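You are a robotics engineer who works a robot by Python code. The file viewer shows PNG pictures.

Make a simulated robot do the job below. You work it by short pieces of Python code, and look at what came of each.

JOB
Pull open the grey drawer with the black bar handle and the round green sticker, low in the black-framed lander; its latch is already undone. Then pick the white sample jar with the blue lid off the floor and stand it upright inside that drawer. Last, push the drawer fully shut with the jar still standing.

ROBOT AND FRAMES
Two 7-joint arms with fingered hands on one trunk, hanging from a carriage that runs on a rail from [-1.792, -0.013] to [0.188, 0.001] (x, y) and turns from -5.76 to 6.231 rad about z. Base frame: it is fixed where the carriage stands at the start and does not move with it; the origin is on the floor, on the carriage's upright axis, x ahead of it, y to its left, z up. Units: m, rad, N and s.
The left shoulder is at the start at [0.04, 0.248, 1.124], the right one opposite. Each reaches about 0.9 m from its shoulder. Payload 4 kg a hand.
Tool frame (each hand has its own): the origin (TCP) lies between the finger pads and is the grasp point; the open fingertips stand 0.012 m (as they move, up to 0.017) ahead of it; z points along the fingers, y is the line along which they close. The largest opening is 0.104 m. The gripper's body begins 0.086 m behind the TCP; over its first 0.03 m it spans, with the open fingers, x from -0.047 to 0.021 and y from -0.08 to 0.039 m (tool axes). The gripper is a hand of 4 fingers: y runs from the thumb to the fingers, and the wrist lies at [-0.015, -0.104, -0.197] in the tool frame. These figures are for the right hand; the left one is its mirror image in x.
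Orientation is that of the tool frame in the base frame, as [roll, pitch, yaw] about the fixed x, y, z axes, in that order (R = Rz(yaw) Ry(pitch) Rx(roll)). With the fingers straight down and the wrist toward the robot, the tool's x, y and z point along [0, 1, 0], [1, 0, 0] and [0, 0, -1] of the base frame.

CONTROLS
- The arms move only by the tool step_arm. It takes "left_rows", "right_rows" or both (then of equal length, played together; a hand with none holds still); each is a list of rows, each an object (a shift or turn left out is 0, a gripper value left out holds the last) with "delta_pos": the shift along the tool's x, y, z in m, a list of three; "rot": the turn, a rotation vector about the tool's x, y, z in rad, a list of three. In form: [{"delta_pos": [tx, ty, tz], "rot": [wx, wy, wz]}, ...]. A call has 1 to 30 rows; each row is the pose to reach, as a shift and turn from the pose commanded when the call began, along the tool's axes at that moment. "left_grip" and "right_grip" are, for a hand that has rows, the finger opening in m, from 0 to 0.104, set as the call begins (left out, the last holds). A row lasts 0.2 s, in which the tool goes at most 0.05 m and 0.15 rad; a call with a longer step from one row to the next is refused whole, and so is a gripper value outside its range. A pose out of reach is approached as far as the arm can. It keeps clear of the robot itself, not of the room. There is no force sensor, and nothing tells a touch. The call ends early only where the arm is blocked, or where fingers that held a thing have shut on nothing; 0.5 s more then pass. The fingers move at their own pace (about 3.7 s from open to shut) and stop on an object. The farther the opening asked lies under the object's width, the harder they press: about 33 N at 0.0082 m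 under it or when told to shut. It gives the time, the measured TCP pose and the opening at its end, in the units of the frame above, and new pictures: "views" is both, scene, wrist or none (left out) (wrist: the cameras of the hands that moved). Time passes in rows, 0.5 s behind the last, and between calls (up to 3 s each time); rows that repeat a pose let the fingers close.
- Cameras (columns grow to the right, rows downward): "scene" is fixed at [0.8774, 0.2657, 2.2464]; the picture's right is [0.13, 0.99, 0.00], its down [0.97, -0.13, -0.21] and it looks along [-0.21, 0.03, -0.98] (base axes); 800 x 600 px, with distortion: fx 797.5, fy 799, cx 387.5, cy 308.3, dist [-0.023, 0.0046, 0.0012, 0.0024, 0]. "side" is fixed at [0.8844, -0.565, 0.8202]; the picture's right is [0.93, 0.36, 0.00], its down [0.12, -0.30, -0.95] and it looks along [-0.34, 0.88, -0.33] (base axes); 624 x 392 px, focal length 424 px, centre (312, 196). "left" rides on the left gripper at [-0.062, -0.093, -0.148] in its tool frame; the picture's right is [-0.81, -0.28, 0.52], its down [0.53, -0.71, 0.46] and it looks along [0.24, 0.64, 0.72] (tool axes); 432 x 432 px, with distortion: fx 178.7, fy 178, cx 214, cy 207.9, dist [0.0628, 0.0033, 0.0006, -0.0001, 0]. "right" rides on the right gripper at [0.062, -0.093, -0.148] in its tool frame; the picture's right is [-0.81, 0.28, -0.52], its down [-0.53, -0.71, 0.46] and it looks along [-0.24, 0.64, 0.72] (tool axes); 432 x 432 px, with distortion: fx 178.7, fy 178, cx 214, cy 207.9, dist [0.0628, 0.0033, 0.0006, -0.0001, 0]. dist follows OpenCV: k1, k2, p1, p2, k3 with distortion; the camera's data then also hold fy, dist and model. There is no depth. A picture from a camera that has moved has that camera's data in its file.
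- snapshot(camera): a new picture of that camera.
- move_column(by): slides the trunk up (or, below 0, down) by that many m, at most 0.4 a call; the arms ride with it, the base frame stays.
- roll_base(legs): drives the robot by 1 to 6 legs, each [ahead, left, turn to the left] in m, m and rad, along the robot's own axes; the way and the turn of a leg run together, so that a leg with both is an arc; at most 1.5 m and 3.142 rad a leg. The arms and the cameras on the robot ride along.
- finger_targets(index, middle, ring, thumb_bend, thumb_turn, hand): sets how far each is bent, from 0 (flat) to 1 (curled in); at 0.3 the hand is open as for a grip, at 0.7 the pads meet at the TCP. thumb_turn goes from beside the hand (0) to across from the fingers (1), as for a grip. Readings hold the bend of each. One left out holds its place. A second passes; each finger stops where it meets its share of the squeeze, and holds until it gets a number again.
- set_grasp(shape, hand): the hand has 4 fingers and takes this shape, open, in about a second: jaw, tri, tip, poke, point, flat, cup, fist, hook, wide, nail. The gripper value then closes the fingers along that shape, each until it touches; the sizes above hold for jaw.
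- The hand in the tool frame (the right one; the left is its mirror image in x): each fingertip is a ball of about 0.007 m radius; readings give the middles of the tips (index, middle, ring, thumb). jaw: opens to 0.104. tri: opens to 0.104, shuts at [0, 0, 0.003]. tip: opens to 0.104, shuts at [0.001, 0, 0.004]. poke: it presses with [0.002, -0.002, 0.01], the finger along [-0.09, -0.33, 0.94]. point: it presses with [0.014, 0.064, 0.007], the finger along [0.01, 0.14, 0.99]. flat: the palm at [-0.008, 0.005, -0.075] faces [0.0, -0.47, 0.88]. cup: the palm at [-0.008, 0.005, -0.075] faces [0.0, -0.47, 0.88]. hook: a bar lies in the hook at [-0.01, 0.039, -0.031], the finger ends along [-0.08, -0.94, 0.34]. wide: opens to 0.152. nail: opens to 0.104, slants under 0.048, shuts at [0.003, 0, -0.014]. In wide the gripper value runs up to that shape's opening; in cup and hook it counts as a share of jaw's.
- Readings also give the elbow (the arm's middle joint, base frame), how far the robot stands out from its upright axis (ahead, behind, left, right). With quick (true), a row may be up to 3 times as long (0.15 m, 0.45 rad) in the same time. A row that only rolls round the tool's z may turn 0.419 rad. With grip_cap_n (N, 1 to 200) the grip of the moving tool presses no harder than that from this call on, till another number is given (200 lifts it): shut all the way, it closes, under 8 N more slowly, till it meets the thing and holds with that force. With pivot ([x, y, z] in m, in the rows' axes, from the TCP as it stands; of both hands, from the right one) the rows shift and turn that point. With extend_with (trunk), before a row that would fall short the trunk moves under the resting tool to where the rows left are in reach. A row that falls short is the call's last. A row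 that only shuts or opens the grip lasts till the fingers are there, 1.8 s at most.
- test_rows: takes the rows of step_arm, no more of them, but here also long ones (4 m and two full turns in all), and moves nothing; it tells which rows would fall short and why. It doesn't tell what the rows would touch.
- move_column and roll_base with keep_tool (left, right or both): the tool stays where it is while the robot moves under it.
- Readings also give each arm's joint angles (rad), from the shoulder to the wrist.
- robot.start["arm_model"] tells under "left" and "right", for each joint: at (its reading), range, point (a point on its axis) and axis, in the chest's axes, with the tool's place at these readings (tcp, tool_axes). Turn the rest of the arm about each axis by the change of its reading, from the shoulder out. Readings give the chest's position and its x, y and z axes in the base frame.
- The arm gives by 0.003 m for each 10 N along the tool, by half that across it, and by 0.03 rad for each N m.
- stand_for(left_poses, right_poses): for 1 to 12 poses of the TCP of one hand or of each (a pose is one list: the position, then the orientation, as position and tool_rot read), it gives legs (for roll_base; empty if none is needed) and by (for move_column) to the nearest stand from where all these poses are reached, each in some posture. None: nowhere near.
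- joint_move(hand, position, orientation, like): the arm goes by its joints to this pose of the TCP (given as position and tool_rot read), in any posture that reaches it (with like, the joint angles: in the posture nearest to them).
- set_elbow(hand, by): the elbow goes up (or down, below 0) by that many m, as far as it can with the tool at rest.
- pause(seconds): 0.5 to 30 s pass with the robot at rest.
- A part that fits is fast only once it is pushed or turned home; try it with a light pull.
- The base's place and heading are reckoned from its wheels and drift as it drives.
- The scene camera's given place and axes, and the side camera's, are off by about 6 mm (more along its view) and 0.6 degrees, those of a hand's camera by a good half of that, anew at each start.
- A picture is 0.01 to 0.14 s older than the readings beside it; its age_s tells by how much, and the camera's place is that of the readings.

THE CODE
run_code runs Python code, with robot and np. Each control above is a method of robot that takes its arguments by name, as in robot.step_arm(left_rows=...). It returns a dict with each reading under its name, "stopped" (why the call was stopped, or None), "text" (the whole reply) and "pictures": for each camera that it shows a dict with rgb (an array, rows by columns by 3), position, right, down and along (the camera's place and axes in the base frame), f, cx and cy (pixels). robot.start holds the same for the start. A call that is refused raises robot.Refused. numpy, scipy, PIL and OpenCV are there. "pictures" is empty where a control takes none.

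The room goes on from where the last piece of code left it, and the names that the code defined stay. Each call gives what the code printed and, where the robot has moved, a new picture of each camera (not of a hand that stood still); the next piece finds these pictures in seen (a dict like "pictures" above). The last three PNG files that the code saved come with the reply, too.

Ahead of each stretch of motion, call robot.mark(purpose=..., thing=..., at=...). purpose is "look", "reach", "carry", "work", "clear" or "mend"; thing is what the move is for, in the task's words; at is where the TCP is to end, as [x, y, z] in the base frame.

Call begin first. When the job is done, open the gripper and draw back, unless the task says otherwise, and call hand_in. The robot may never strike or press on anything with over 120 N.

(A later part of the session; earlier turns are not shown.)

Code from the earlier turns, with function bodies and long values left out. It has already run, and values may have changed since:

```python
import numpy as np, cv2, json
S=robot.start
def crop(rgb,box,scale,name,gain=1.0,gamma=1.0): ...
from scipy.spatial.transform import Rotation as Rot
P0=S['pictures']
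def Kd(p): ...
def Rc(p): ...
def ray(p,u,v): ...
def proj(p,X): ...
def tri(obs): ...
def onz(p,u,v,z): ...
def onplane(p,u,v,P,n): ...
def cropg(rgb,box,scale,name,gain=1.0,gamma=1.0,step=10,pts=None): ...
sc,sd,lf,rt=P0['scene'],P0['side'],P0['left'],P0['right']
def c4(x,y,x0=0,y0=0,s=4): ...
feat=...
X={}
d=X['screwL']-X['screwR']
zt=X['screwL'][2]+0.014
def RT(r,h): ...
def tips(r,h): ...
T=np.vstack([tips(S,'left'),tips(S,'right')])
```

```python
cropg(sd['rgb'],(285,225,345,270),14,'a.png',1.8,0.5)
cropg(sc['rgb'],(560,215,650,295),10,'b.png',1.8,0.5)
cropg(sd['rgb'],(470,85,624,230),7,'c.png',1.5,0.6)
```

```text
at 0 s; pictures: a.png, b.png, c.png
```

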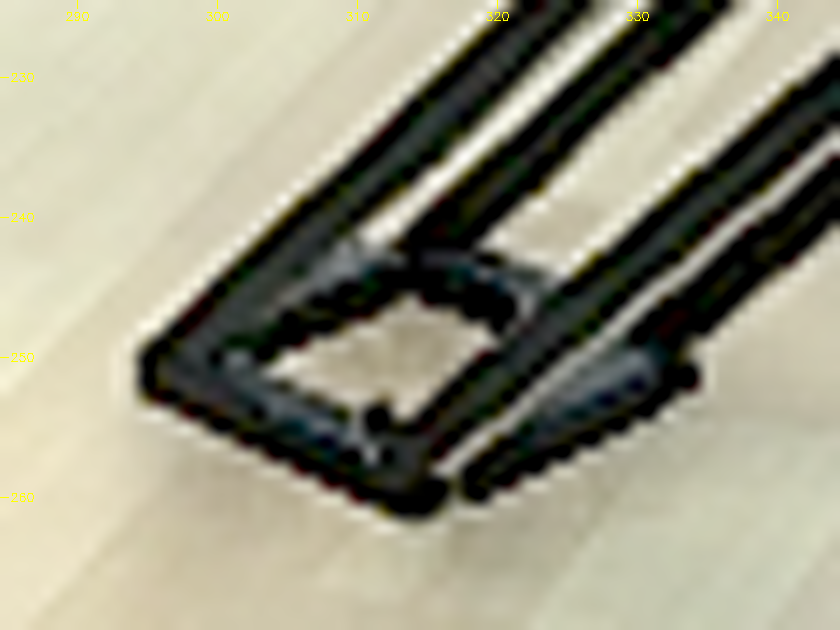

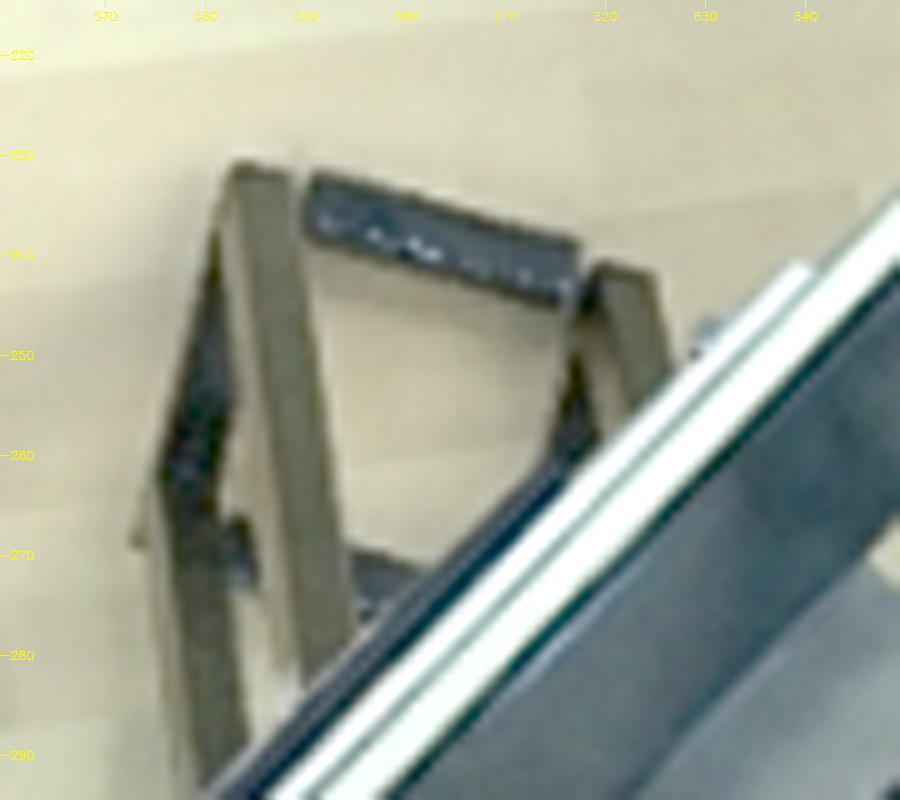

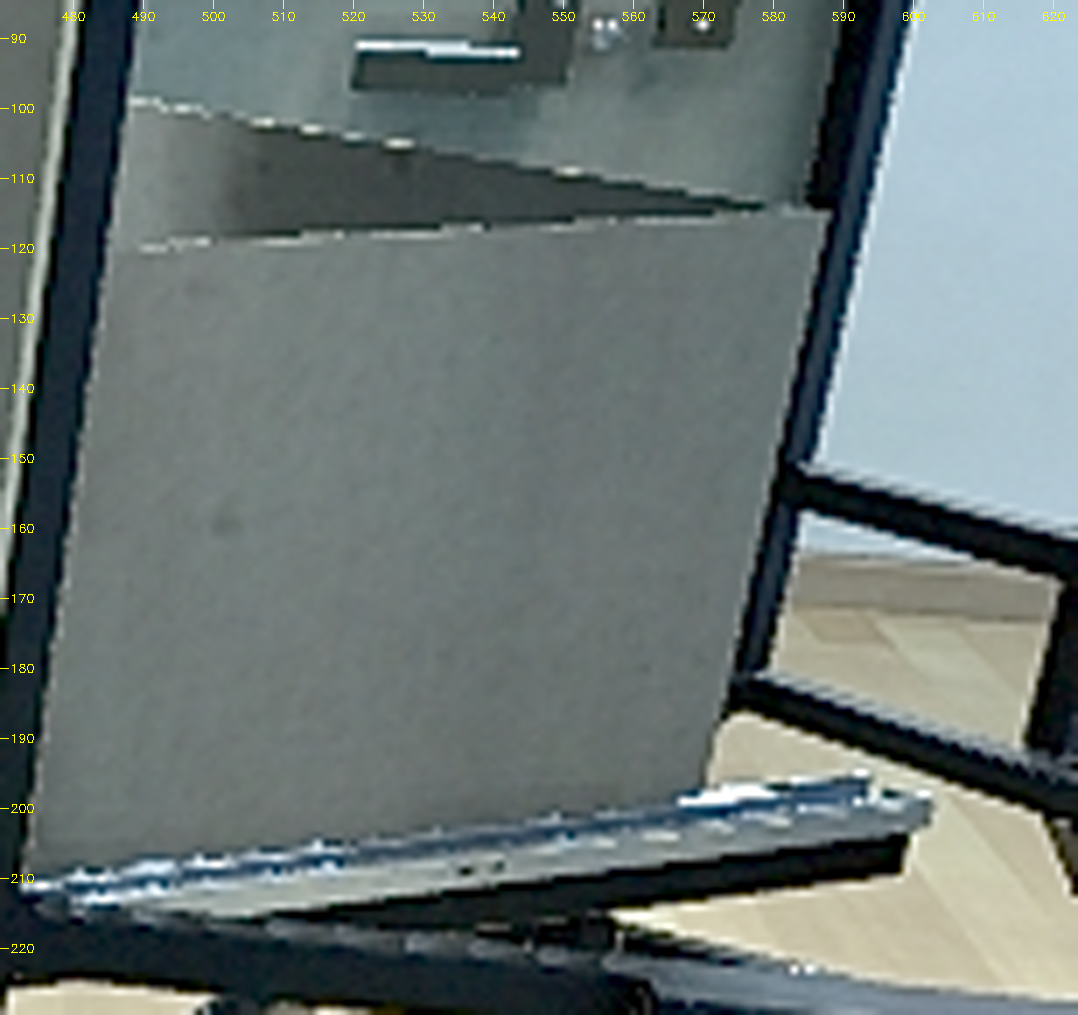

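```python
cropg(sc['rgb'],(420,380,670,600),4,'a.png',1.8,0.6,step=20)
cropg(rt['rgb'],(0,35,140,130),8,'b.png',1.8,0.5)
cropg(lf['rgb'],(0,0,432,432),2,'c.png',1.5,0.6,step=50)
```

```text
at 0 s; pictures: a.png, b.png, c.png
```

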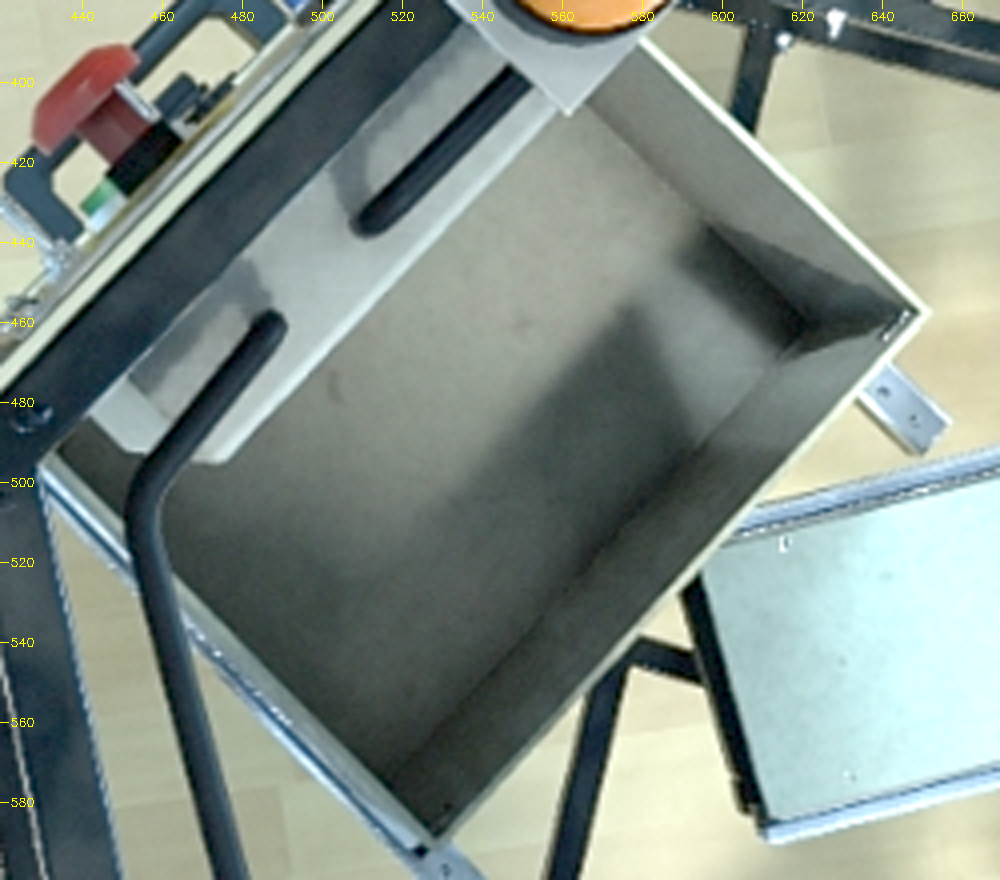

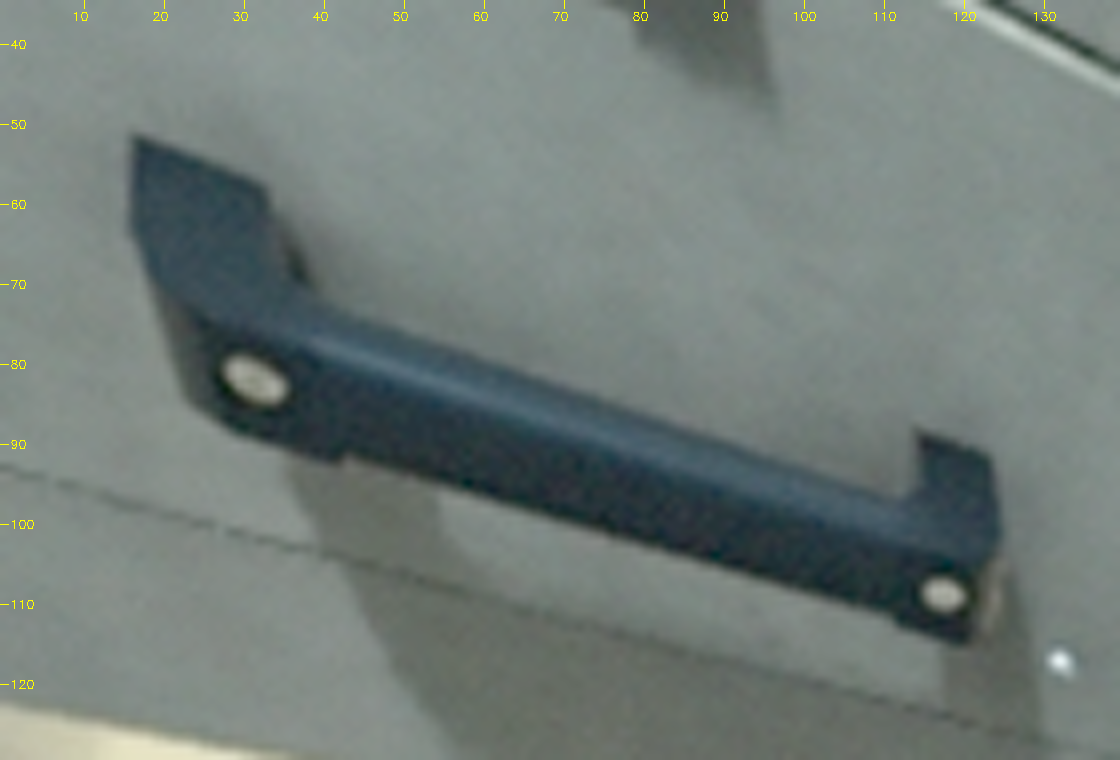

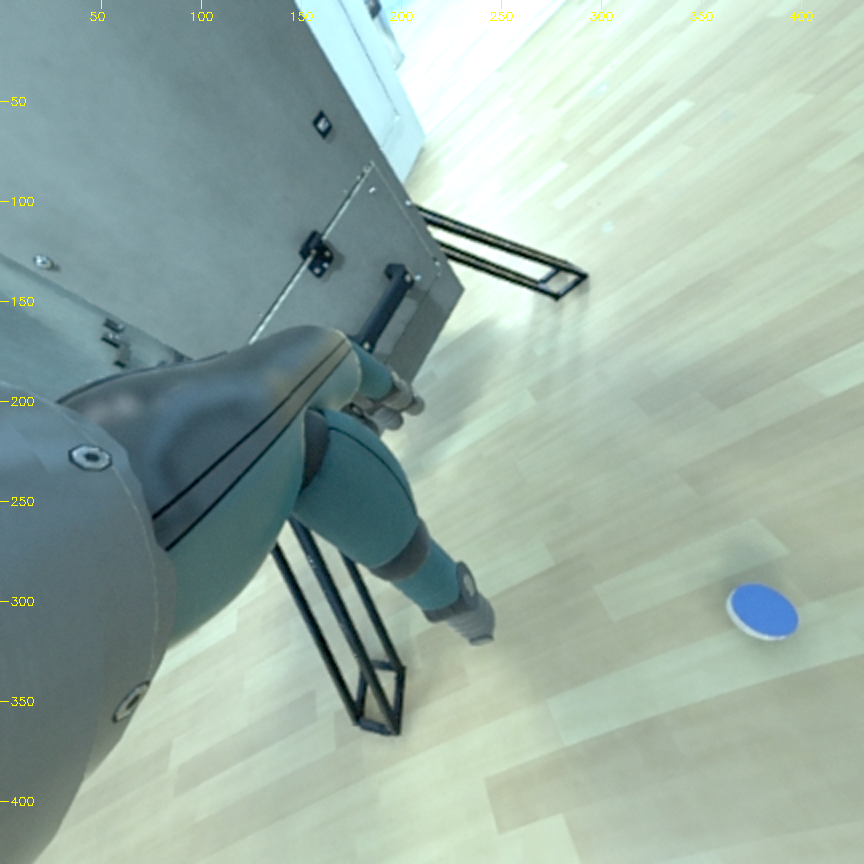

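```python
from scipy.optimize import least_squares
cams=['scene','side','left','right']
for k in cams: P0[k]['name']=k
CORR={k:np.zeros(6) for k in cams}
def cor(p,c=None,name=None):
    name=name or p['name']
    c=CORR[name] if c is None else c
    R=Rc(p);U,_,Vt=np.linalg.svd(R);R=U@Vt
    q=dict(p);q['position']=np.array(p['position'])+R@c[:3]
    R2=R@Rot.from_rotvec(c[3:]).as_matrix()
    q['right'],q['down'],q['along']=R2.T
    return q
feat.update({
 'backR':[(sc,528.5,590.5),(sd,588.5,114.3)],
 'hLroot':[(sc,491.3,384.8),(sd,395.3,148),(rt,16.2,50.8)],
 'hRrootin':[(sc,440.7,437.7),(sd,427.5,162.7),(rt,113.8,87.8)],
 'hLrootin':[(sc,485.2,391),(sd,399.3,150),(rt,32.8,57.8)],
 'footA':[(sc,582.5,231),(sd,314,260.7),(lf,199,366.8)],
 'footB':[(sc,572.8,269.2),(sd,334.3,252),(lf,202,333)],
 'footC':[(sc,625,241.5),(sd,294.3,250.5),(lf,176,361.5)],
 'foot2':[(sc,279.5,577),(lf,294,137.5),(rt,198.8,206.8)],
 'usb':[(sd,*c4(428,32,350,70)),(rt,*c4(664,25)),(lf,161,61.5)],
})
known=[(sd,181,85.3,T[7],1.0),(sd,199.2,85.8,T[3],1.0),(sd,231.5,87.8,T[6],1.0),(sc,268.7,302,T[4],1.0),(sc,401.8,204.6,T[0],1.0),
 (rt,224.8,198.3,T[4],2),(rt,235.7,205.8,T[5],2),(lf,207.2,202.3,T[0],2),(lf,196.5,210,T[1],2)]
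def BA(feat,known,extra=None):
    names=list(feat)
    x0=np.concatenate([np.zeros(24)]+[tri(feat[k])[0] for k in names])
    def f(x):
        C={k:x[6*i:6*i+6] for i,k in enumerate(cams)}
        Pn={k:x[24+3*i:27+3*i] for i,k in enumerate(names)}
        r=[];cache={}
        def cc(p):
            if id(p) not in cache: cache[id(p)]=cor(p,C[p['name']])
            return cache[id(p)]
        for k in cams:
            s=1 if k in('scene','side') else 0.55
            r+=list(C[k][:3]/(np.array([0.004,0.004,0.006])*s))+list(C[k][3:]/(np.radians(0.4)*s))
        for k in names:
            w=1.5 if k.startswith('foot') else 0.6
            for p,u,v in feat[k]: r+=list((proj(cc(p),Pn[k])[0]-[u,v])/w)
        for p,u,v,Xk,w in known: r+=list((proj(cc(p),Xk)[0]-[u,v])/w)
        if extra: r+=extra(Pn)
        return np.array(r)
    s=least_squares(f,x0,loss='soft_l1',f_scale=2.0)
    x=s.x
    cov=np.linalg.inv(s.jac.T@s.jac);sg=np.sqrt(np.diag(cov))
    return {k:x[6*i:6*i+6] for i,k in enumerate(cams)},{k:x[24+3*i:27+3*i] for i,k in enumerate(names)},{k:sg[24+3*i:27+3*i] for i,k in enumerate(names)},s.fun
def extra(P):
    return [(P['screwL'][2]-P['screwR'][2])/0.001,*((P['dTR'][:2]-P['dBR'][:2])/0.003),(P['footB'][2]-0.002)/0.005,(P['footA'][2]-0.005)/0.006,(P['foot2'][2]-0.005)/0.008]
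CORR,X,SG,res=BA(feat,known,extra)
for k in cams: print(k,CORR[k][:3],np.degrees(CORR[k][3:]))
for k in X: print(k,X[k],SG[k])
print(np.round(res,1))
```

```text
scene [-0.0017 -0.0025 -0.0014] [-0.1736 -0.2165  0.1263]
side [ 0.0039  0.0017 -0.0004] [-0.14    0.1878  0.0709]
left [ 0.0011 -0.0006  0.0002] [0.0328 0.4019 0.0717]
right [-0.0022  0.001   0.0006] [-0.0442 -0.1799 -0.0077]
jarlid [0.2119 0.1883 0.1078] [0.0022 0.002  0.0038]
screwL [0.6762 0.4578 0.5621] [0.0018 0.0019 0.0018]
screwR [0.762  0.3468 0.5618] [0.0019 0.0018 0.0018]
dTR [0.8662 0.2952 0.6884] [0.0021 0.0018 0.0017]
dBR [0.8644 0.2971 0.4732] [0.0022 0.0023 0.0023]
sTR [0.8448 0.3175 0.6684] [0.0021 0.0018 0.0017]
sBR [0.8278 0.3384 0.5125] [0.0021 0.002  0.0021]
panelBR [0.8853 0.2743 0.3873] [0.0023 0.0023 0.0024]
latchb [0.7509 0.4344 0.6661] [0.002  0.0018 0.0018]
backR [1.1061 0.4915 0.6872] [0.0026 0.0028 0.0027]
hLroot [0.7048 0.4988 0.5797] [0.0018 0.0019 0.002 ]
hRrootin [0.7986 0.3788 0.5791] [0.0019 0.0019 0.002 ]
hLrootin [0.7169 0.4836 0.5784] [0.0017 0.0019 0.002 ]
footA [ 0.2419  0.9184 -0.0019] [0.0047 0.0055 0.0068]
footB [0.35   0.8711 0.0081] [0.0045 0.0058 0.0059]
footC [ 0.2771  1.0433 -0.0282] [0.0061 0.0078 0.013 ]
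foot2 [ 1.0858 -0.0659  0.0065] [0.0048 0.0046 0.0068]
usb [0.8421 0.3238 0.7664] [0.0021 0.0017 0.0016]
[ -0.4  -0.6  -0.2  -0.4  -0.5   0.3   1.    0.4  -0.1  -0.4   0.5   0.2
   0.5  -0.3   0.1   0.1   1.8   0.3  -1.    0.5   0.2  -0.2  -0.8  -0.
  -0.4   0.2  -0.1  -0.1  -0.3   0.3   0.4   0.3  -0.   -0.3  -0.3   0.4
   0.2  -0.5   0.3  -0.2  -0.1   0.1   0.   -0.4  -0.1  -0.   -0.5   0.3
   0.3   0.4   0.9  -2.8  -1.4  -0.1  -0.1   0.1   0.4   0.2   0.1  -0.3
   0.1  -0.3  -0.1   0.5   0.3   0.3  -0.1   0.1   0.   -0.    0.   -0.3
   0.   -0.5  -0.3   0.4   0.1   0.2  -0.1   1.2  -1.3  -0.1  -0.   -1.1
   0.9   0.3   0.2  -0.1   0.5  -1.8   0.8   0.5   1.   -0.2  -0.5  -0.2
   0.4   0.5  -0.1  -0.3   0.4   1.6 -11.9  -4.7   0.3  -0.3   1.2   0.4
 -12.1   5.9  -0.6  -0.6  -0.3   0.4  13.5  -1.4   2.7   2.4   0.1   0.1
   0.2   0.2   0.1   0.2   0.   -0.2   0.1  -0.    0.2   0.2   0.1  -0.
   0.1   0.3  -0.9   0.4   0.3   0.5  -0.5   0.   -0.3   0.4  -0.3   0.
  -0.5  -0.2  -0.4  -0.1   0.3   0.6  -0.7   1.2  -1.2   0.2]
at 0 s; pictures: none, as the robot has not moved
```

```python
for k in ['footA','footC','dBR']: feat.pop(k,None)
def extra(P):
    return [(P['screwL'][2]-P['screwR'][2])/0.001,(P['footB'][2]-0.002)/0.005,(P['foot2'][2]-0.005)/0.008]
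CORR,X,SG,res=BA(feat,known,extra)
for k in cams: print(k,CORR[k][:3],np.degrees(CORR[k][3:]))
for k in X: print(k,X[k],SG[k])
scc,sdc,lfc,rtc=[cor(p) for p in (sc,sd,lf,rt)]
zt=X['backR'][2]
A=onz(scc,528.5,590.5,zt);B=onz(scc,652,457.5,zt);C=onz(scc,582.5,388.8,zt);D=onz(scc,430,495,zt)
print(A,B,C,D)
ang=lambda d:np.degrees(np.arctan2(d[1],d[0]))
print(ang(B-A)-90,ang(B-C),ang(A-D),ang(X['screwL']-X['screwR'])-90,ang(X['hLroot']-X['panelBR'])-90,np.linalg.norm(B-A))
th=np.radians(38.0)
n_in=np.array([np.cos(th),np.sin(th),0]);lft=np.array([-np.sin(th),np.cos(th),0]);up=np.array([0,0,1.])
hc=(X['screwL']+X['screwR'])/2
O=hc+n_in*((X['hLrootin']-hc)@n_in);O[2]=0
def toD(P): P=np.array(P)-O;return np.array([P@n_in,P@lft,P@up]).T
def frD(a,b,z): return O+a*n_in+b*lft+z*up
print('O',O)
for k in X: print(k,toD(X[k]))
print(toD(A),toD(B),toD(C),toD(D))
for uv in [(471.5,371),(420.5,423.5),(474,384),(433,424),(491,385),(440.5,437.5),(453,390.5),(454.5,400.5),(440,415),(465,398),(458,405)]:
    print(uv,toD(onz(scc,*uv,0.57)))
# inner floor corner
print('floor BL',toD(onplane(scc,622,462,B,n_in)),toD(onplane(scc,622,462,B,lft)), toD(onplane(scc,567,403,B-0.005*lft,lft)))
for uv in [c4(125,121,350,70),c4(110,432,350,70),c4(406,620,350,70),c4(90,532,350,70)]:
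    print(toD(onplane(sdc,*uv,O,n_in)))
# jar size
J=X['jarlid']
print(np.linalg.norm(onz(scc,321.5,244.5,J[2])-onz(scc,344.8,244.5,J[2])),np.linalg.norm(onz(scc,323.3,254,0)-onz(scc,347.4,254,0)))
a=np.linspace(0,2*np.pi,40)
def circ(c,r,z): return np.c_[c[0]+r*np.cos(a),c[1]+r*np.sin(a),np.full(len(a),z)]
pts=np.vstack([circ(J,0.0325,J[2]),circ(J,0.0325,J[2]-0.018),circ(J,0.035,0.003)])
cropg(sd['rgb'],(145,312,215,382),12,'a.png',1.3,0.7,pts=proj(sdc,pts))
cropg(sc['rgb'],(305,220,365,280),14,'b.png',1.3,0.7,pts=proj(scc,pts))
cropg(lf['rgb'],(350,275,410,335),14,'c.png',1.3,0.7,pts=proj(lfc,pts))
```

```text
scene [-0.0028 -0.0009 -0.003 ] [-0.1226 -0.1718  0.0446]
side [ 0.0041 -0.0013 -0.0015] [-0.3802  0.1907  0.0425]
left [ 0.0011 -0.0003 -0.    ] [-0.0264  0.351   0.1699]
right [-0.0023  0.0013  0.0002] [-0.0469 -0.1421 -0.0515]
jarlid [0.2108 0.1889 0.1039] [0.0022 0.002  0.004 ]
screwL [0.6766 0.4584 0.5611] [0.0019 0.0019 0.0019]
screwR [0.7625 0.3471 0.5608] [0.002  0.0018 0.0018]
dTR [0.8667 0.2952 0.688 ] [0.0021 0.0018 0.0017]
sTR [0.8452 0.3178 0.668 ] [0.0021 0.0018 0.0018]
sBR [0.8284 0.3387 0.5116] [0.0021 0.002  0.0021]
panelBR [0.8863 0.2747 0.3861] [0.0023 0.0023 0.0025]
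latchb [0.7512 0.4349 0.6654] [0.002  0.0019 0.0018]
backR [1.1067 0.4926 0.6867] [0.0027 0.0028 0.0027]
hLroot [0.7051 0.4996 0.5784] [0.0018 0.002  0.0021]
hRrootin [0.799  0.3793 0.5782] [0.0019 0.0019 0.002 ]
hLrootin [0.7172 0.4843 0.5773] [0.0017 0.0019 0.0021]
footB [0.3489 0.8727 0.0082] [0.0045 0.0059 0.0059]
foot2 [ 1.0861 -0.0648  0.0058] [0.0048 0.0046 0.0068]
usb [0.8423 0.3241 0.7661] [0.0021 0.0017 0.0016]
[1.1054 0.4929 0.6867] [0.8957 0.7692 0.6867] [0.748  0.6602 0.6867] [0.9101 0.3354 0.6867]
37.20162326877606 36.422523628932524 38.90527014753354 37.678647279703284 38.852336803790365 0.34683931196618584
O [0.7576 0.4325 0.    ]
jarlid [-0.5809  0.1447  0.1039]
screwL [-0.0479  0.0703  0.5611]
screwR [-0.0487 -0.0703  0.5608]
dTR [ 0.0014 -0.1754  0.688 ]
sTR [-0.0016 -0.1444  0.668 ]
sBR [-0.002  -0.1175  0.5116]
panelBR [ 0.0042 -0.2036  0.3861]
latchb [-0.0036  0.0058  0.6654]
backR [ 0.3121 -0.1676  0.6867]
hLroot [-0.0001  0.0852  0.5784]
hRrootin [-0.0001 -0.0674  0.5782]
hLrootin [0.     0.0657 0.5773]
footB [-0.051   0.5985  0.0082]
foot2 [-0.0473 -0.5942  0.0058]
usb [ 0.     -0.1376  0.7661]
[ 0.3113 -0.1665  0.6867] [0.3161 0.1803 0.6867] [0.1326 0.1854 0.6867] [ 0.0604 -0.1705  0.6867]
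(471.5, 371) [-0.049  0.078  0.57 ]
(420.5, 423.5) [-0.0493 -0.077   0.57  ]
(474, 384) [-0.0264  0.0616  0.57  ]
(433, 424) [-0.03   -0.0594  0.57  ]
(491, 385) [0.0006 0.0852 0.57  ]
(440.5, 437.5) [ 0.0004 -0.0685  0.57  ]
(453, 390.5) [-0.0485  0.0206  0.57  ]
(454.5, 400.5) [-0.0318  0.0076  0.57  ]
(440, 415) [-0.0325 -0.0356  0.57  ]
(465, 398) [-0.0197  0.0269  0.57  ]
(458, 405) [-0.02    0.0059  0.57  ]
floor BL [0.3161 0.175  0.4954] [0.3207 0.1803 0.4708] [0.1423 0.1753 0.5441]
[-0.      0.1872  0.6878]
[0.     0.1847 0.4712]
[-0.     -0.1741  0.4738]
[-0.      0.2092  0.3868]
0.0654289390778522 0.07075545626678315
at 0 s; pictures: a.png, b.png, c.png
```

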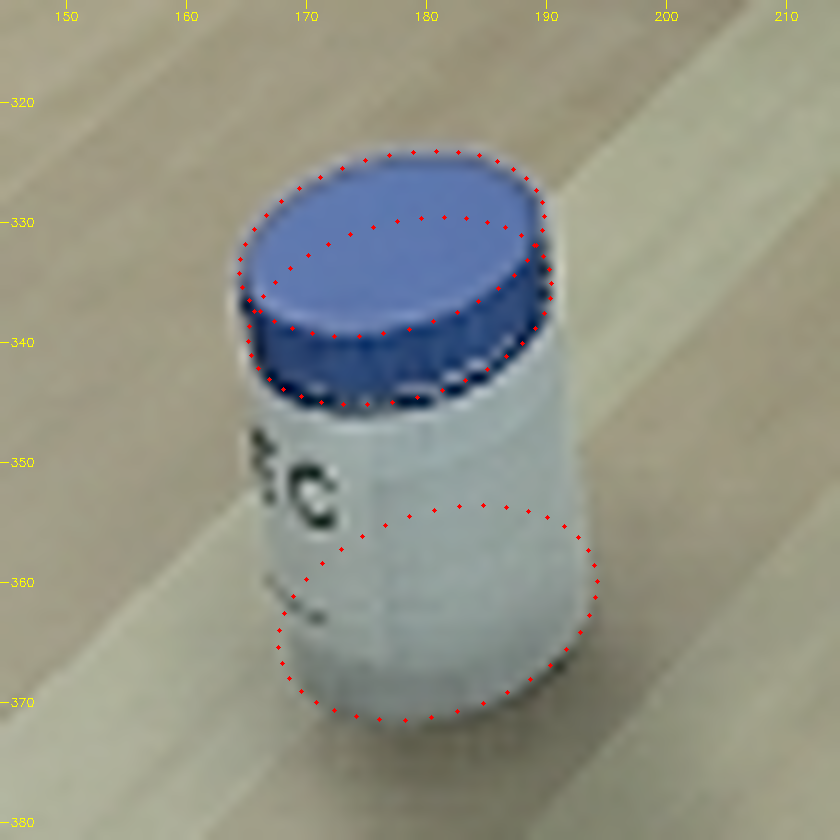

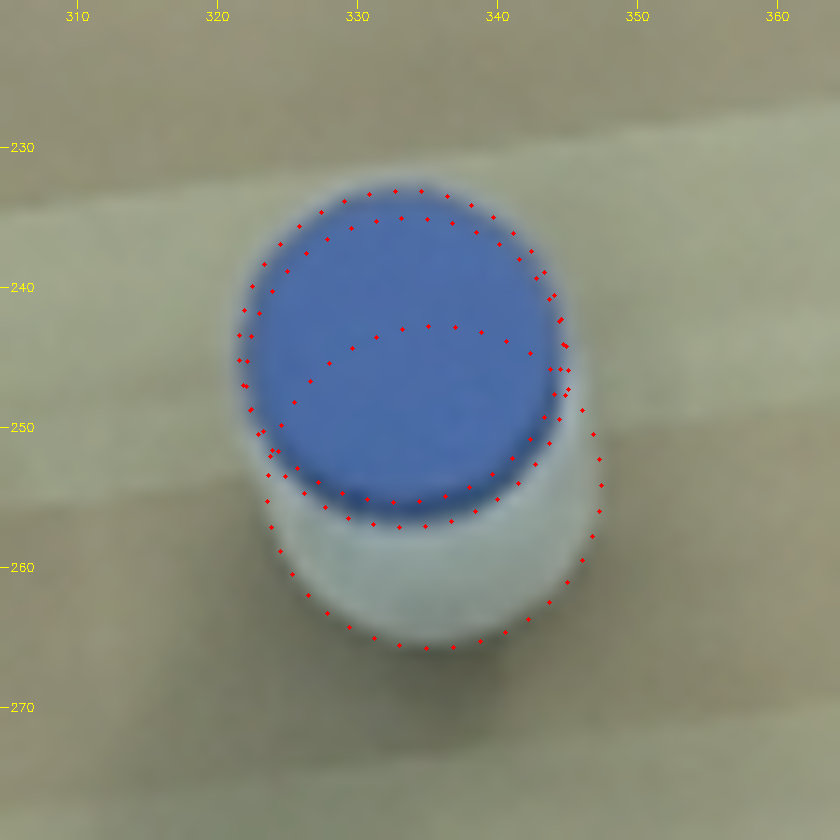

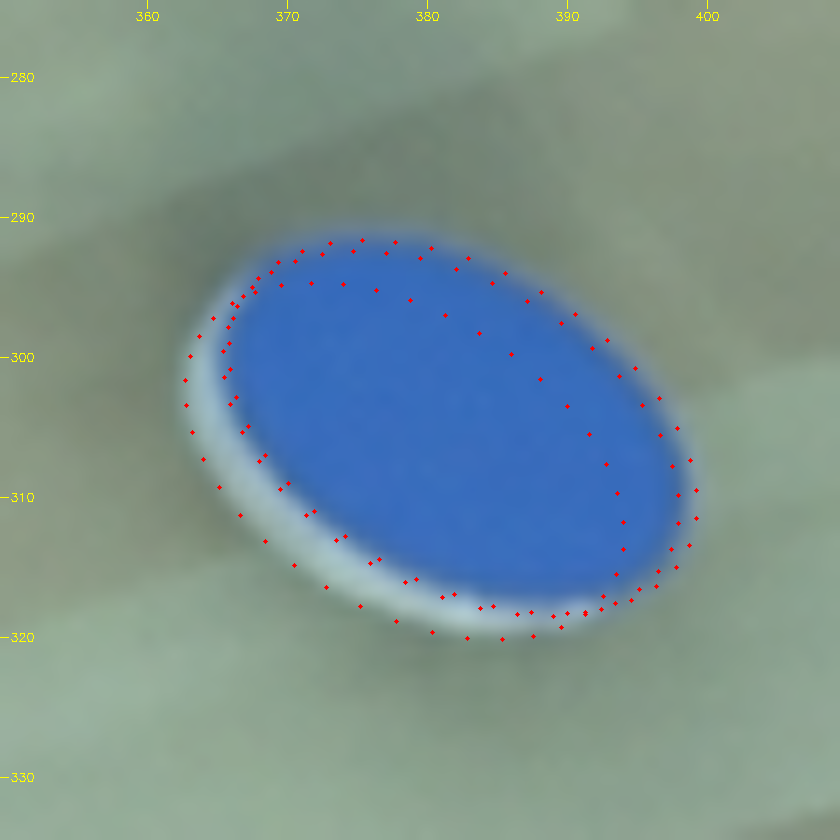

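```python
th=np.radians(37.7)
n_in=np.array([np.cos(th),np.sin(th),0]);lft=np.array([-np.sin(th),np.cos(th),0])
AM=S['arm_model']
def FK(h,q):
    m=AM[h];R=np.eye(3);t=np.zeros(3);pts=[]
    for i in range(7):
        p=np.array(m['point'][i]);ax=np.array(m['axis'][i]);ax=ax/np.linalg.norm(ax)
        pts.append(R@p+t)
        Ri=Rot.from_rotvec(ax*(q[i]-m['at'][i])).as_matrix()
        t=R@(p-Ri@p)+t;R=R@Ri
    Rt=np.array(m['tool_axes']).T
    return R@np.array(m['tcp'])+t,R@Rt,np.array(pts)
def IK(h,p,R,stand,q0,w=0.01):
    x,hd,z=stand;Rb=Rot.from_euler('z',hd).as_matrix();c=np.array([x,0,z])
    pl=Rb.T@(p-c);Rl=Rb.T@R;rg=np.array(AM[h]['range'])
    def f(q):
        a_,b_,_=FK(h,q)
        return np.r_[(a_-pl)*3,Rot.from_matrix(b_@Rl.T).as_rotvec(),w*(q-q0)]
    s=least_squares(f,np.clip(q0,rg[:,0]+1e-3,rg[:,1]-1e-3),bounds=(rg[:,0],rg[:,1]),max_nfev=60)
    a_,b_,pts=FK(h,s.x)
    return s.x,np.linalg.norm(a_-pl),pts@Rb.T+c
def Rdown(yaw,tilt=0):
    f=np.array([np.cos(yaw),np.sin(yaw),0])
    y=f*np.cos(tilt)+up*np.sin(tilt);z=-up*np.cos(tilt)+f*np.sin(tilt)
    return np.c_[np.cross(y,z),y,z]
# finger joints of the right hand from the side picture
R_,p_=RT(S,'right')
for nm,uv,xx in [('MCP',(213,32),-0.035),('PIP',(224,58.5),-0.036),('DIP',(229,76.5),-0.036),('tip',(231.5,87.8),-0.028),('thIP',(181,72.3),-0.008),('thMP',(188,53),0),('thtip',(181,85.3),0)]:
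    print(nm,R_.T@(onplane(sdc,*uv,p_+R_[:,0]*xx,R_[:,0])-p_))
def pose(p,R): return list(map(float,p))+list(map(float,Rot.from_matrix(R).as_euler('xyz')))
RH=Rdown(th,np.radians(35))
for x,hd in [(0.17,35),(0.17,42),(0.13,38)]:
    print('stand',x,hd)
    hd=np.radians(hd)
    q=np.array(S['right_joint angles'])
    for nm,p,z in [('closed',frD(-0.04,0.005,0.56),0.90),('half',frD(-0.17,0.005,0.56),0.90),('open',frD(-0.30,0.005,0.56),0.90),('open hi',frD(-0.30,0.005,0.56),1.05),('closed hi',frD(-0.04,0.005,0.56),1.05)]:
        q,e,pts=IK('right',p,RH,(x,hd,z),q);print('  R',nm,np.round(q,2),round(e,4),'elbow',toD(pts[3]))
    q=np.array(S['left_joint angles'])
    for nm,p,yw,z in [('mid',np.r_[J[:2],0.3],0,0.9),('jar',np.r_[J[:2],0.07],0,0.90),('lift',frD(-0.5,0.2,0.5),-5,1.05),('lift',frD(-0.36,0.2,0.8),-10,1.05),('over',frD(-0.125,0.0,0.8),-15,1.05),('in',frD(-0.125,0.0,0.56),-15,1.05)]:
        q,e,pts=IK('left',p,Rdown(np.radians(yw)),(x,hd,z),q);print('  L',nm,np.round(q,2),round(e,4),'elbow',toD(pts[3]),'wrist',toD(pts[5]))
r=robot.stand_for(left_poses=[pose(np.r_[J[:2],0.07],Rdown(0)),pose(frD(-0.125,0,0.56),Rdown(-0.26)),pose(frD(-0.125,0,0.80),Rdown(-0.26))],right_poses=[pose(frD(-0.04,0,0.56),RH),pose(frD(-0.30,0,0.56),RH)])
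print(r['text'])
```

```text
MCP [-0.035   0.0377 -0.084 ]
PIP [-0.036   0.055  -0.0452]
DIP [-0.036   0.062  -0.0184]
tip [-0.028   0.0603 -0.0004]
thIP [-0.008  -0.0504 -0.0209]
thMP [ 0.     -0.0383 -0.0523]
thtip [ 0.     -0.0594  0.0017]
stand 0.17 35
  R closed [ 0.52  0.   -0.73  1.35 -0.6  -0.83  0.99] 0.0001 elbow [-0.5195 -0.2212  0.6296]
  R half [ 0.22  0.13 -0.81  1.81 -0.7  -1.01  0.97] 0.0 elbow [-0.6095 -0.2572  0.5882]
  R open [-0.04  0.25 -0.95  2.12 -0.91 -1.14  1.03] 0.0 elbow [-0.6983 -0.289   0.579 ]
  R open hi [-0.03  0.27 -1.01  1.71 -1.15 -0.97  1.48] 0.0 elbow [-0.6973 -0.2936  0.7298]
  R closed hi [ 0.57 -0.06 -0.88  0.83 -1.02 -0.61  1.63] 0.0001 elbow [-0.5094 -0.1975  0.7888]
  L mid [-0.89  0.45 -0.41  2.04 -0.08 -0.43  0.03] 0.0001 elbow [-0.8851  0.4024  0.6905] wrist [-0.655   0.2174  0.4972]
  L jar [-0.37  0.17 -0.51  0.91 -0.11  0.14  0.02] 0.0002 elbow [-0.7675  0.3066  0.5897] wrist [-0.655   0.2174  0.2674]
  L lift [-0.7   0.83 -0.4   2.17  0.23 -0.54  0.1 ] 0.0001 elbow [-0.7917  0.5008  0.8581] wrist [-0.5665  0.2819  0.6971]
  L lift [ 0.01  1.11 -0.13  2.51  1.12 -1.24  0.13] 0.0026 elbow [-0.6322  0.5496  0.9011] wrist [-0.4157  0.2879  0.9968]
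  L over [ 0.86  0.24 -0.69  1.52  0.82 -1.4  -0.11] 0.0001 elbow [-0.4177  0.3097  0.8592] wrist [-0.1764  0.0922  0.9972]
  L in [ 0.64  0.17 -0.79  1.12  0.76 -0.9  -0.36] 0.0 elbow [-0.4664  0.2878  0.8031] wrist [-0.1763  0.0922  0.7572]
stand 0.17 42
  R closed [ 0.45  0.12 -0.65  1.49 -0.59 -0.88  1.  ] 0.0 elbow [-0.5078 -0.234   0.6179]
  R half [ 0.15  0.21 -0.73  1.91 -0.72 -1.06  1.  ] 0.0 elbow [-0.5954 -0.2695  0.5857]
  R open [-0.11  0.3  -0.88  2.19 -0.96 -1.19  1.07] 0.0 elbow [-0.6805 -0.3019  0.5828]
  R open hi [-0.1   0.32 -0.94  1.77 -1.17 -1.02  1.52] 0.0 elbow [-0.6779 -0.3053  0.7336]
  R closed hi [ 0.48  0.08 -0.8   1.02 -0.96 -0.68  1.56] 0.0001 elbow [-0.5026 -0.2173  0.7711]
  L mid [-0.78  0.5  -0.49  2.03  0.02 -0.49 -0.07] 0.0001 elbow [-0.9031  0.3966  0.6729] wrist [-0.655   0.2174  0.4973]
  L jar [-0.28  0.22 -0.69  0.89  0.    0.1  -0.02] 0.0002 elbow [-0.7764  0.3132  0.5846] wrist [-0.655   0.2173  0.2674]
  L lift [-0.47  0.88 -0.59  2.14  0.31 -0.58  0.07] 0.0001 elbow [-0.8015  0.5012  0.8427] wrist [-0.5665  0.2819  0.6971]
  L lift [ 0.29  0.93 -0.39  2.43  1.08 -1.35  0.07] 0.0001 elbow [-0.6416  0.5264  0.8633] wrist [-0.4192  0.2874  0.9971]
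  L over [ 0.95  0.11 -0.79  1.37  0.85 -1.34 -0.16] 0.0001 elbow [-0.4338  0.3018  0.8774] wrist [-0.1764  0.0922  0.9972]
  L in [ 0.73  0.02 -0.88  0.93  0.82 -0.86 -0.45] 0.0001 elbow [-0.4753  0.2681  0.8219] wrist [-0.1763  0.0922  0.7573]
stand 0.13 38
  R closed [ 0.55  0.06 -0.66  1.32 -0.55 -0.78  0.97] 0.0001 elbow [-0.5302 -0.207   0.6348]
  R half [ 0.24  0.18 -0.71  1.8  -0.64 -0.97  0.95] 0.0 elbow [-0.6218 -0.2456  0.5916]
  R open [-0.05  0.29 -0.82  2.14 -0.84 -1.09  1.01] 0.0 elbow [-0.7139 -0.278   0.5821]
  R open hi [-0.05  0.3  -0.89  1.72 -1.11 -0.9   1.47] 0.0 elbow [-0.7161 -0.2788  0.7322]
  R closed hi [ 0.6  -0.02 -0.79  0.78 -1.04 -0.55  1.65] 0.0002 elbow [-0.5198 -0.1774  0.7943]
  L mid [-0.74  0.41 -0.49  2.01 -0.03 -0.54 -0.03] 0.0001 elbow [-0.9062  0.4066  0.6574] wrist [-0.655   0.2174  0.4972]
  L jar [-0.26  0.14 -0.6   0.86 -0.04  0.08 -0.02] 0.0002 elbow [-0.7819  0.3184  0.5808] wrist [-0.655   0.2174  0.2674]
  L lift [-0.47  0.77 -0.53  2.12  0.3  -0.65  0.03] 0.0001 elbow [-0.8116  0.5037  0.8206] wrist [-0.5665  0.2819  0.6971]
  L lift [ 0.29  0.82 -0.36  2.39  1.   -1.44  0.07] 0.0001 elbow [-0.6312  0.5205  0.8383] wrist [-0.4192  0.2874  0.9971]
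  L over [ 0.96  0.07 -0.72  1.26  0.8  -1.34 -0.2 ] 0.0001 elbow [-0.4425  0.2939  0.883 ] wrist [-0.1764  0.0922  0.9972]
  L in [ 0.78 -0.04 -0.77  0.76  0.8  -0.83 -0.52] 0.0001 elbow [-0.4787  0.2562  0.8362] wrist [-0.1764  0.0922  0.7573]
legs: None
by: None
at 0 s; pictures: scene, side
```

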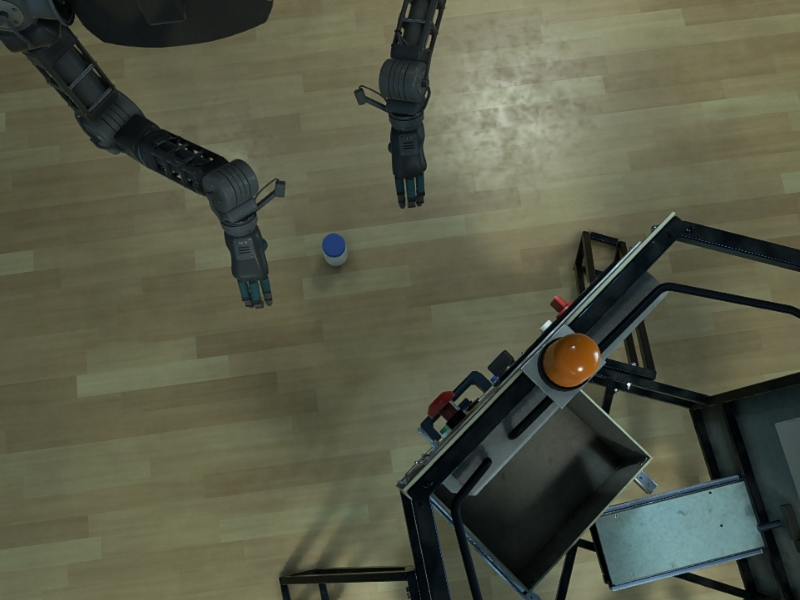

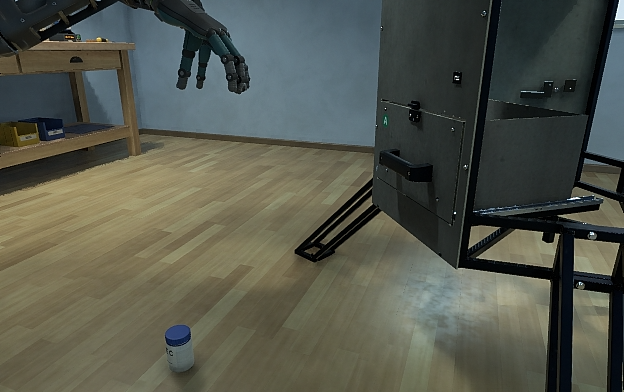

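```python
Lj=pose(np.r_[J[:2],0.07],Rdown(0));Li=pose(frD(-0.125,0,0.56),Rdown(-0.26));Lo=pose(frD(-0.125,0,0.80),Rdown(-0.26))
Rc_=pose(frD(-0.04,0,0.56),RH);Ro=pose(frD(-0.30,0,0.56),RH)
for nm,kw in [('Lj',dict(left_poses=[Lj])),('Li Lo',dict(left_poses=[Li,Lo])),('Lj Li',dict(left_poses=[Lj,Li])),('Lj Li Lo',dict(left_poses=[Lj,Li,Lo])),('Rc',dict(right_poses=[Rc_])),('Rc Ro',dict(right_poses=[Rc_,Ro])),('Lj Ro',dict(left_poses=[Lj],right_poses=[Ro])),('Li Lo Rc Ro',dict(left_poses=[Li,Lo],right_poses=[Rc_,Ro])),('Lj Rc Ro',dict(left_poses=[Lj],right_poses=[Rc_,Ro]))]:
    r=robot.stand_for(**kw);print(nm,r['text'].replace('\n',' '))
def rows_from(p0,R0,poses):
    return [dict(delta_pos=[float(v) for v in R0.T@(p-p0)],rot=[float(v) for v in Rot.from_matrix(R0.T@R).as_rotvec()]) for p,R in poses]
R0,p0=RT(S,'left')
r=robot.test_rows(left_rows=rows_from(p0,R0,[(np.r_[J[:2],0.5],R0),(np.r_[J[:2],0.32],R0),(np.r_[J[:2],0.29],R0),(np.r_[J[:2],0.27],R0),(np.r_[J[:2],0.25],R0),(np.r_[J[:2],0.07],R0)]))
print(r['text'])
```

```text
Lj legs: None by: None
Li Lo legs: [[0.0703, 0.0005, 0.0]] by: -0.1
Lj Li legs: None by: None
Lj Li Lo legs: None by: None
Rc legs: [[0.0681, 0.0005, 0.0], [0.0, 0.0, 1.047]] by: -0.2
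Rc Ro legs: [[0.0681, 0.0005, 0.0], [0.0, 0.0, 1.047]] by: -0.2
Lj Ro legs: None by: None
Li Lo Rc Ro legs: [[0.1852, 0.0013, 0.0], [0.0, 0.0, 0.524]] by: -0.2
Lj Rc Ro legs: None by: None
left hand would fall short: row 6 (row 6: the arm is stretched; short by 0.181 m and 0.0 rad; the last pose is in reach with the trunk moved by -0.2 m; with extend_with the robot looks for a place from which the rows are in reach)
left fingertips at the last pose, as now bent (base frame): [[0.269, 0.182, 0.067], [0.27, 0.199, 0.066], [0.271, 0.216, 0.07], [0.152, 0.188, 0.068]]
at 0 s; pictures: scene, side
```

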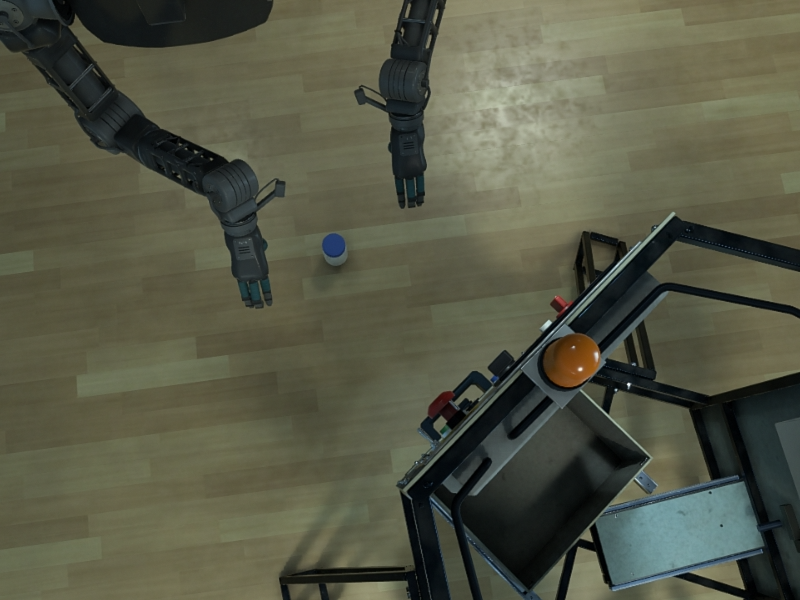

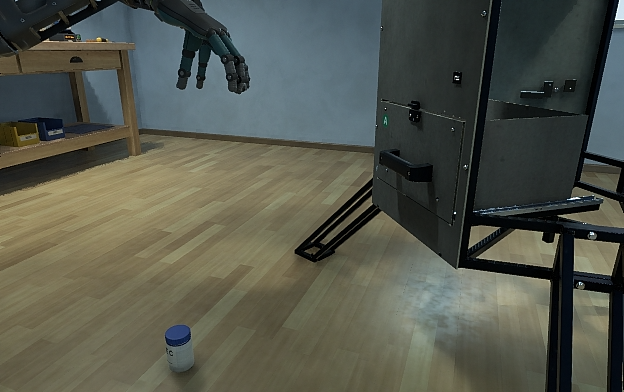

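```python
def show(r):
    print('stopped',r['stopped'],'t',r['t'])
    for h in('left','right'):
        if h+'_position' in r:
            print(h,np.array(r[h+'_position']),'D',toD(r[h+'_position']),r[h+'_tool_rot'],'w',r[h+'_gripper_width'],'q',r[h+'_joint angles'],'elbD',toD(r[h+'_elbow']))
    print(r['robot x, y, heading'],r['chest position'],r['chest axes'][0],r['trunk travel left (down, up)'],r['stands out'])
L=lambda v:[float(x) for x in v]
robot.mark(purpose='reach',thing='black bar handle of the grey drawer',at=L(frD(-0.04,0.008,0.56)))
r1=robot.roll_base(legs=[[0.16,0.0011,0.0],[0,0,float(np.radians(40))]])
show(r1)
if r1['stopped'] is None:
    r2=robot.move_column(by=-0.235,keep_tool='right')
    show(r2);print(r2['text'])
```

```text
stopped None t 4.0
left [0.1413 0.461  0.7319] D [-0.4702  0.3994  0.7319] [3.141, 0.0, 2.27] w 0.1035 q [-1.136, 0.785, 0.476, 2.501, 0.445, -0.826, 0.534] elbD [-0.9079  0.5057  1.0057]
right [0.4603 0.346  0.7593] D [-0.2881  0.1134  0.7593] [-3.141, -0.001, 2.271] w 0.104 q [0.251, -0.099, -0.822, 1.817, -0.351, -1.606, 0.75] elbD [-0.5911 -0.1603  0.8191]
[0.1579, 0.0022, 0.696] [0.1578, 0.0013, 1.1243] [0.7655, 0.6434, 0.0] [-0.246, 0.517] [0.53, 0.224, 0.569, 0.312]
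stopped None t 5.5
left [0.1415 0.4599 0.6779] D [-0.4707  0.3984  0.6779] [3.142, 0.0, 2.271] w 0.1035 q [-1.134, 0.787, 0.475, 2.501, 0.445, -0.827, 0.534] elbD [-0.9066  0.5086  0.952 ]
right [0.4599 0.3462 0.7598] D [-0.2883  0.1138  0.7598] [-3.141, -0.001, 2.271] w 0.104 q [0.309, -0.147, -0.803, 1.883, -0.346, -1.735, 0.696] elbD [-0.5717 -0.1462  0.7772]
[0.1578, 0.0022, 0.698] [0.1571, 0.002, 1.0711] [0.7653, 0.6437, 0.0] [-0.193, 0.57] [0.53, 0.224, 0.569, 0.312]
t: 5.5
left_position: [0.1415, 0.4599, 0.6779]
left_tool_rot: [3.142, 0.0, 2.271]
left_gripper_width: 0.1035
left_shape: jaw
left_bend: [0.3, 0.3, 0.3, 0.3, 0.97]
left_fingertips: [[-0.0066, 0.0582, 0.0022], [0.0106, 0.0588, 0.0039], [0.0277, 0.0598, 0.0005], [-0.0002, -0.059, 0.0018]]
left_joint angles: [-1.134, 0.787, 0.475, 2.501, 0.445, -0.827, 0.534]
left_elbow: [-0.2707, 0.2805, 0.952]
right_position: [0.4599, 0.3462, 0.7598]
right_tool_rot: [-3.141, -0.001, 2.271]
right_gripper_width: 0.104
right_shape: jaw
right_bend: [0.3, 0.3, 0.3, 0.3, 0.97]
right_fingertips: [[0.0066, 0.0574, 0.0035], [-0.0106, 0.0594, 0.0045], [-0.0281, 0.0585, 0.0004], [-0.0001, -0.059, 0.0014]]
right_joint angles: [0.309, -0.147, -0.803, 1.883, -0.346, -1.735, 0.696]
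right_elbow: [0.3947, -0.0328, 0.7772]
right hand out of reach, approached as far as the arm can: row 1
trunk travel left (down, up): [-0.193, 0.57]
robot x, y, heading: [0.1578, 0.0022, 0.698]
stands out: [0.53, 0.224, 0.569, 0.312]
chest position: [0.1571, 0.002, 1.0711]
chest axes: [[0.7653, 0.6437, 0.0], [-0.6437, 0.7653, 0.0], [0.0, 0.0, 1.0]]
at 6 s; pictures: scene, right, left, side
```

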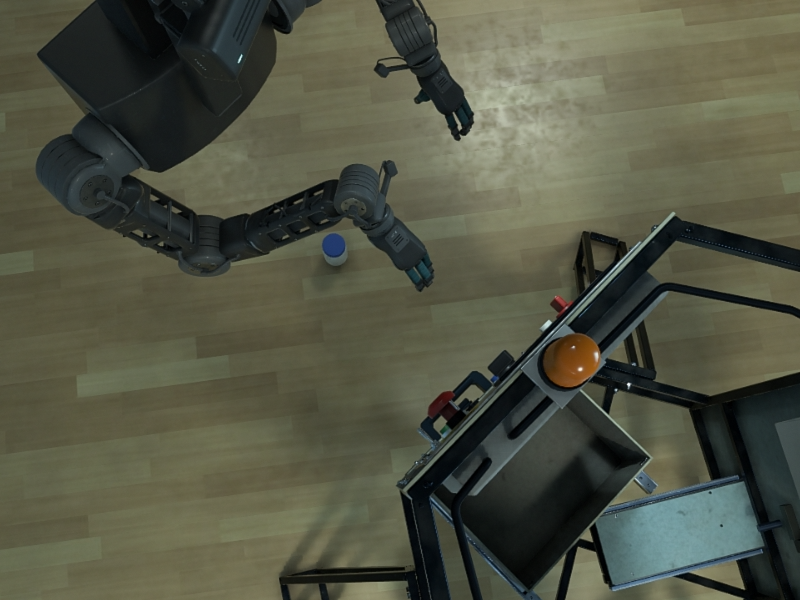

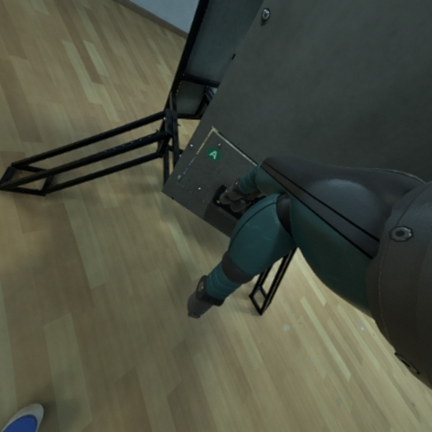

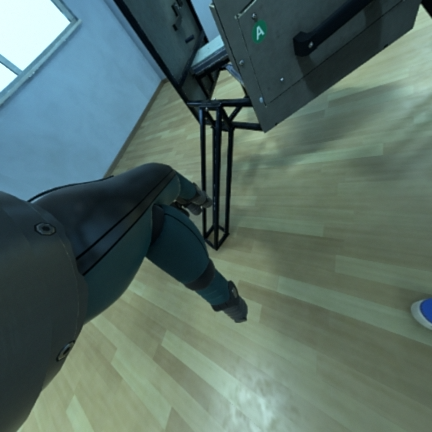

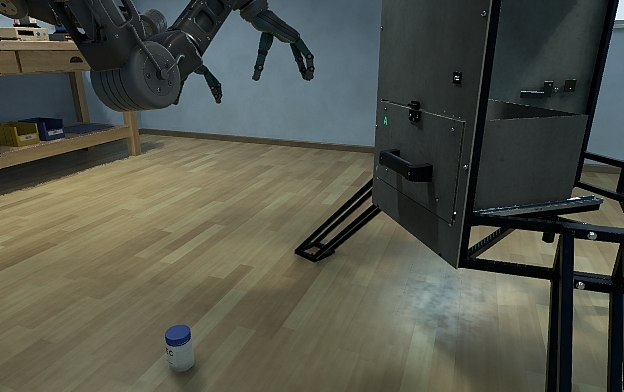

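```python
def grab():
    Pn={k:dict(v,name=k) for k,v in seen.items()};return Pn
P1=grab();last=r2
T1=np.vstack([tips(r2,'left'),tips(r2,'right')])
pts=np.vstack([T1]+[X[k] for k in X])
cropg(P1['side']['rgb'],(190,20,330,115),7,'a.png',1.5,0.6,pts=proj(cor(P1['side']),T1))
cropg(P1['left']['rgb'],(200,0,432,140),5,'b.png',1.5,0.6,pts=proj(cor(P1['left']),pts),step=20)
cropg(P1['scene']['rgb'],(380,100,500,310),5,'c.png',1.5,0.6,pts=proj(cor(P1['scene']),T1))
from scipy.spatial.transform import Slerp
from scipy.interpolate import BSpline
def bez(ctrl,n=400):
    ctrl=np.array(ctrl);k=min(3,len(ctrl)-1)
    kn=np.r_[np.zeros(k),np.linspace(0,1,len(ctrl)-k+1),np.ones(k)]
    return BSpline(kn,ctrl,k)(np.linspace(0,1,n))
def ease(n,ein=0.25,eout=0.3):
    t=(np.arange(n)+0.5)/n
    v=np.minimum(1,np.minimum(t/ein+0.12 if ein else 1,(1-t)/eout+0.12 if eout else 1))*np.ones(n)
    return np.cumsum(v)/v.sum()
def path(ctrl,Ra,Rb,n,ein=0.25,eout=0.3,rspan=(0,1)):
    c=bez(ctrl);s=np.r_[0,np.cumsum(np.linalg.norm(np.diff(c,axis=0),axis=1))];s=s/s[-1]
    sl=Slerp([0,1],Rot.from_matrix([Ra,Rb]));out=[]
    for u in ease(n,ein,eout):
        p=np.array([np.interp(u,s,c[:,i]) for i in range(3)])
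        out.append((p,sl(np.clip((u-rspan[0])/(rspan[1]-rspan[0]),0,1)).as_matrix()))
    return out
def maxstep(p0,R0,ps):
    Q=[(p0,R0)]+ps
    return max(np.linalg.norm(b[0]-a[0]) for a,b in zip(Q,Q[1:])),max(Rot.from_matrix(a[1].T@b[1]).magnitude() for a,b in zip(Q,Q[1:]))
RH=Rdown(th,np.radians(30))
R0,p0=RT(r2,'right')
ps=path([p0,frD(-0.14,0.03,0.70),frD(-0.055,0.008,0.65),frD(-0.046,0.008,0.607)],R0,RH,14,rspan=(0,0.85))
print(maxstep(p0,R0,ps))
r=robot.test_rows(right_rows=rows_from(p0,R0,ps+[(frD(-0.036,0.008,0.555),RH),(frD(-0.025,0.008,0.555),RH),(frD(-0.17,0.008,0.555),RH),(frD(-0.31,0.008,0.555),RH)]))
print(r['text'])
```

```text
(np.float64(0.02841589911629862), 0.05608754689289561)
every row is in reach
right fingertips at the last pose, as now bent (base frame): [[0.546, 0.286, 0.581], [0.557, 0.274, 0.58], [0.566, 0.259, 0.584], [0.469, 0.219, 0.523]]
at 6 s; pictures: scene, side, a.png, b.png, c.png
```

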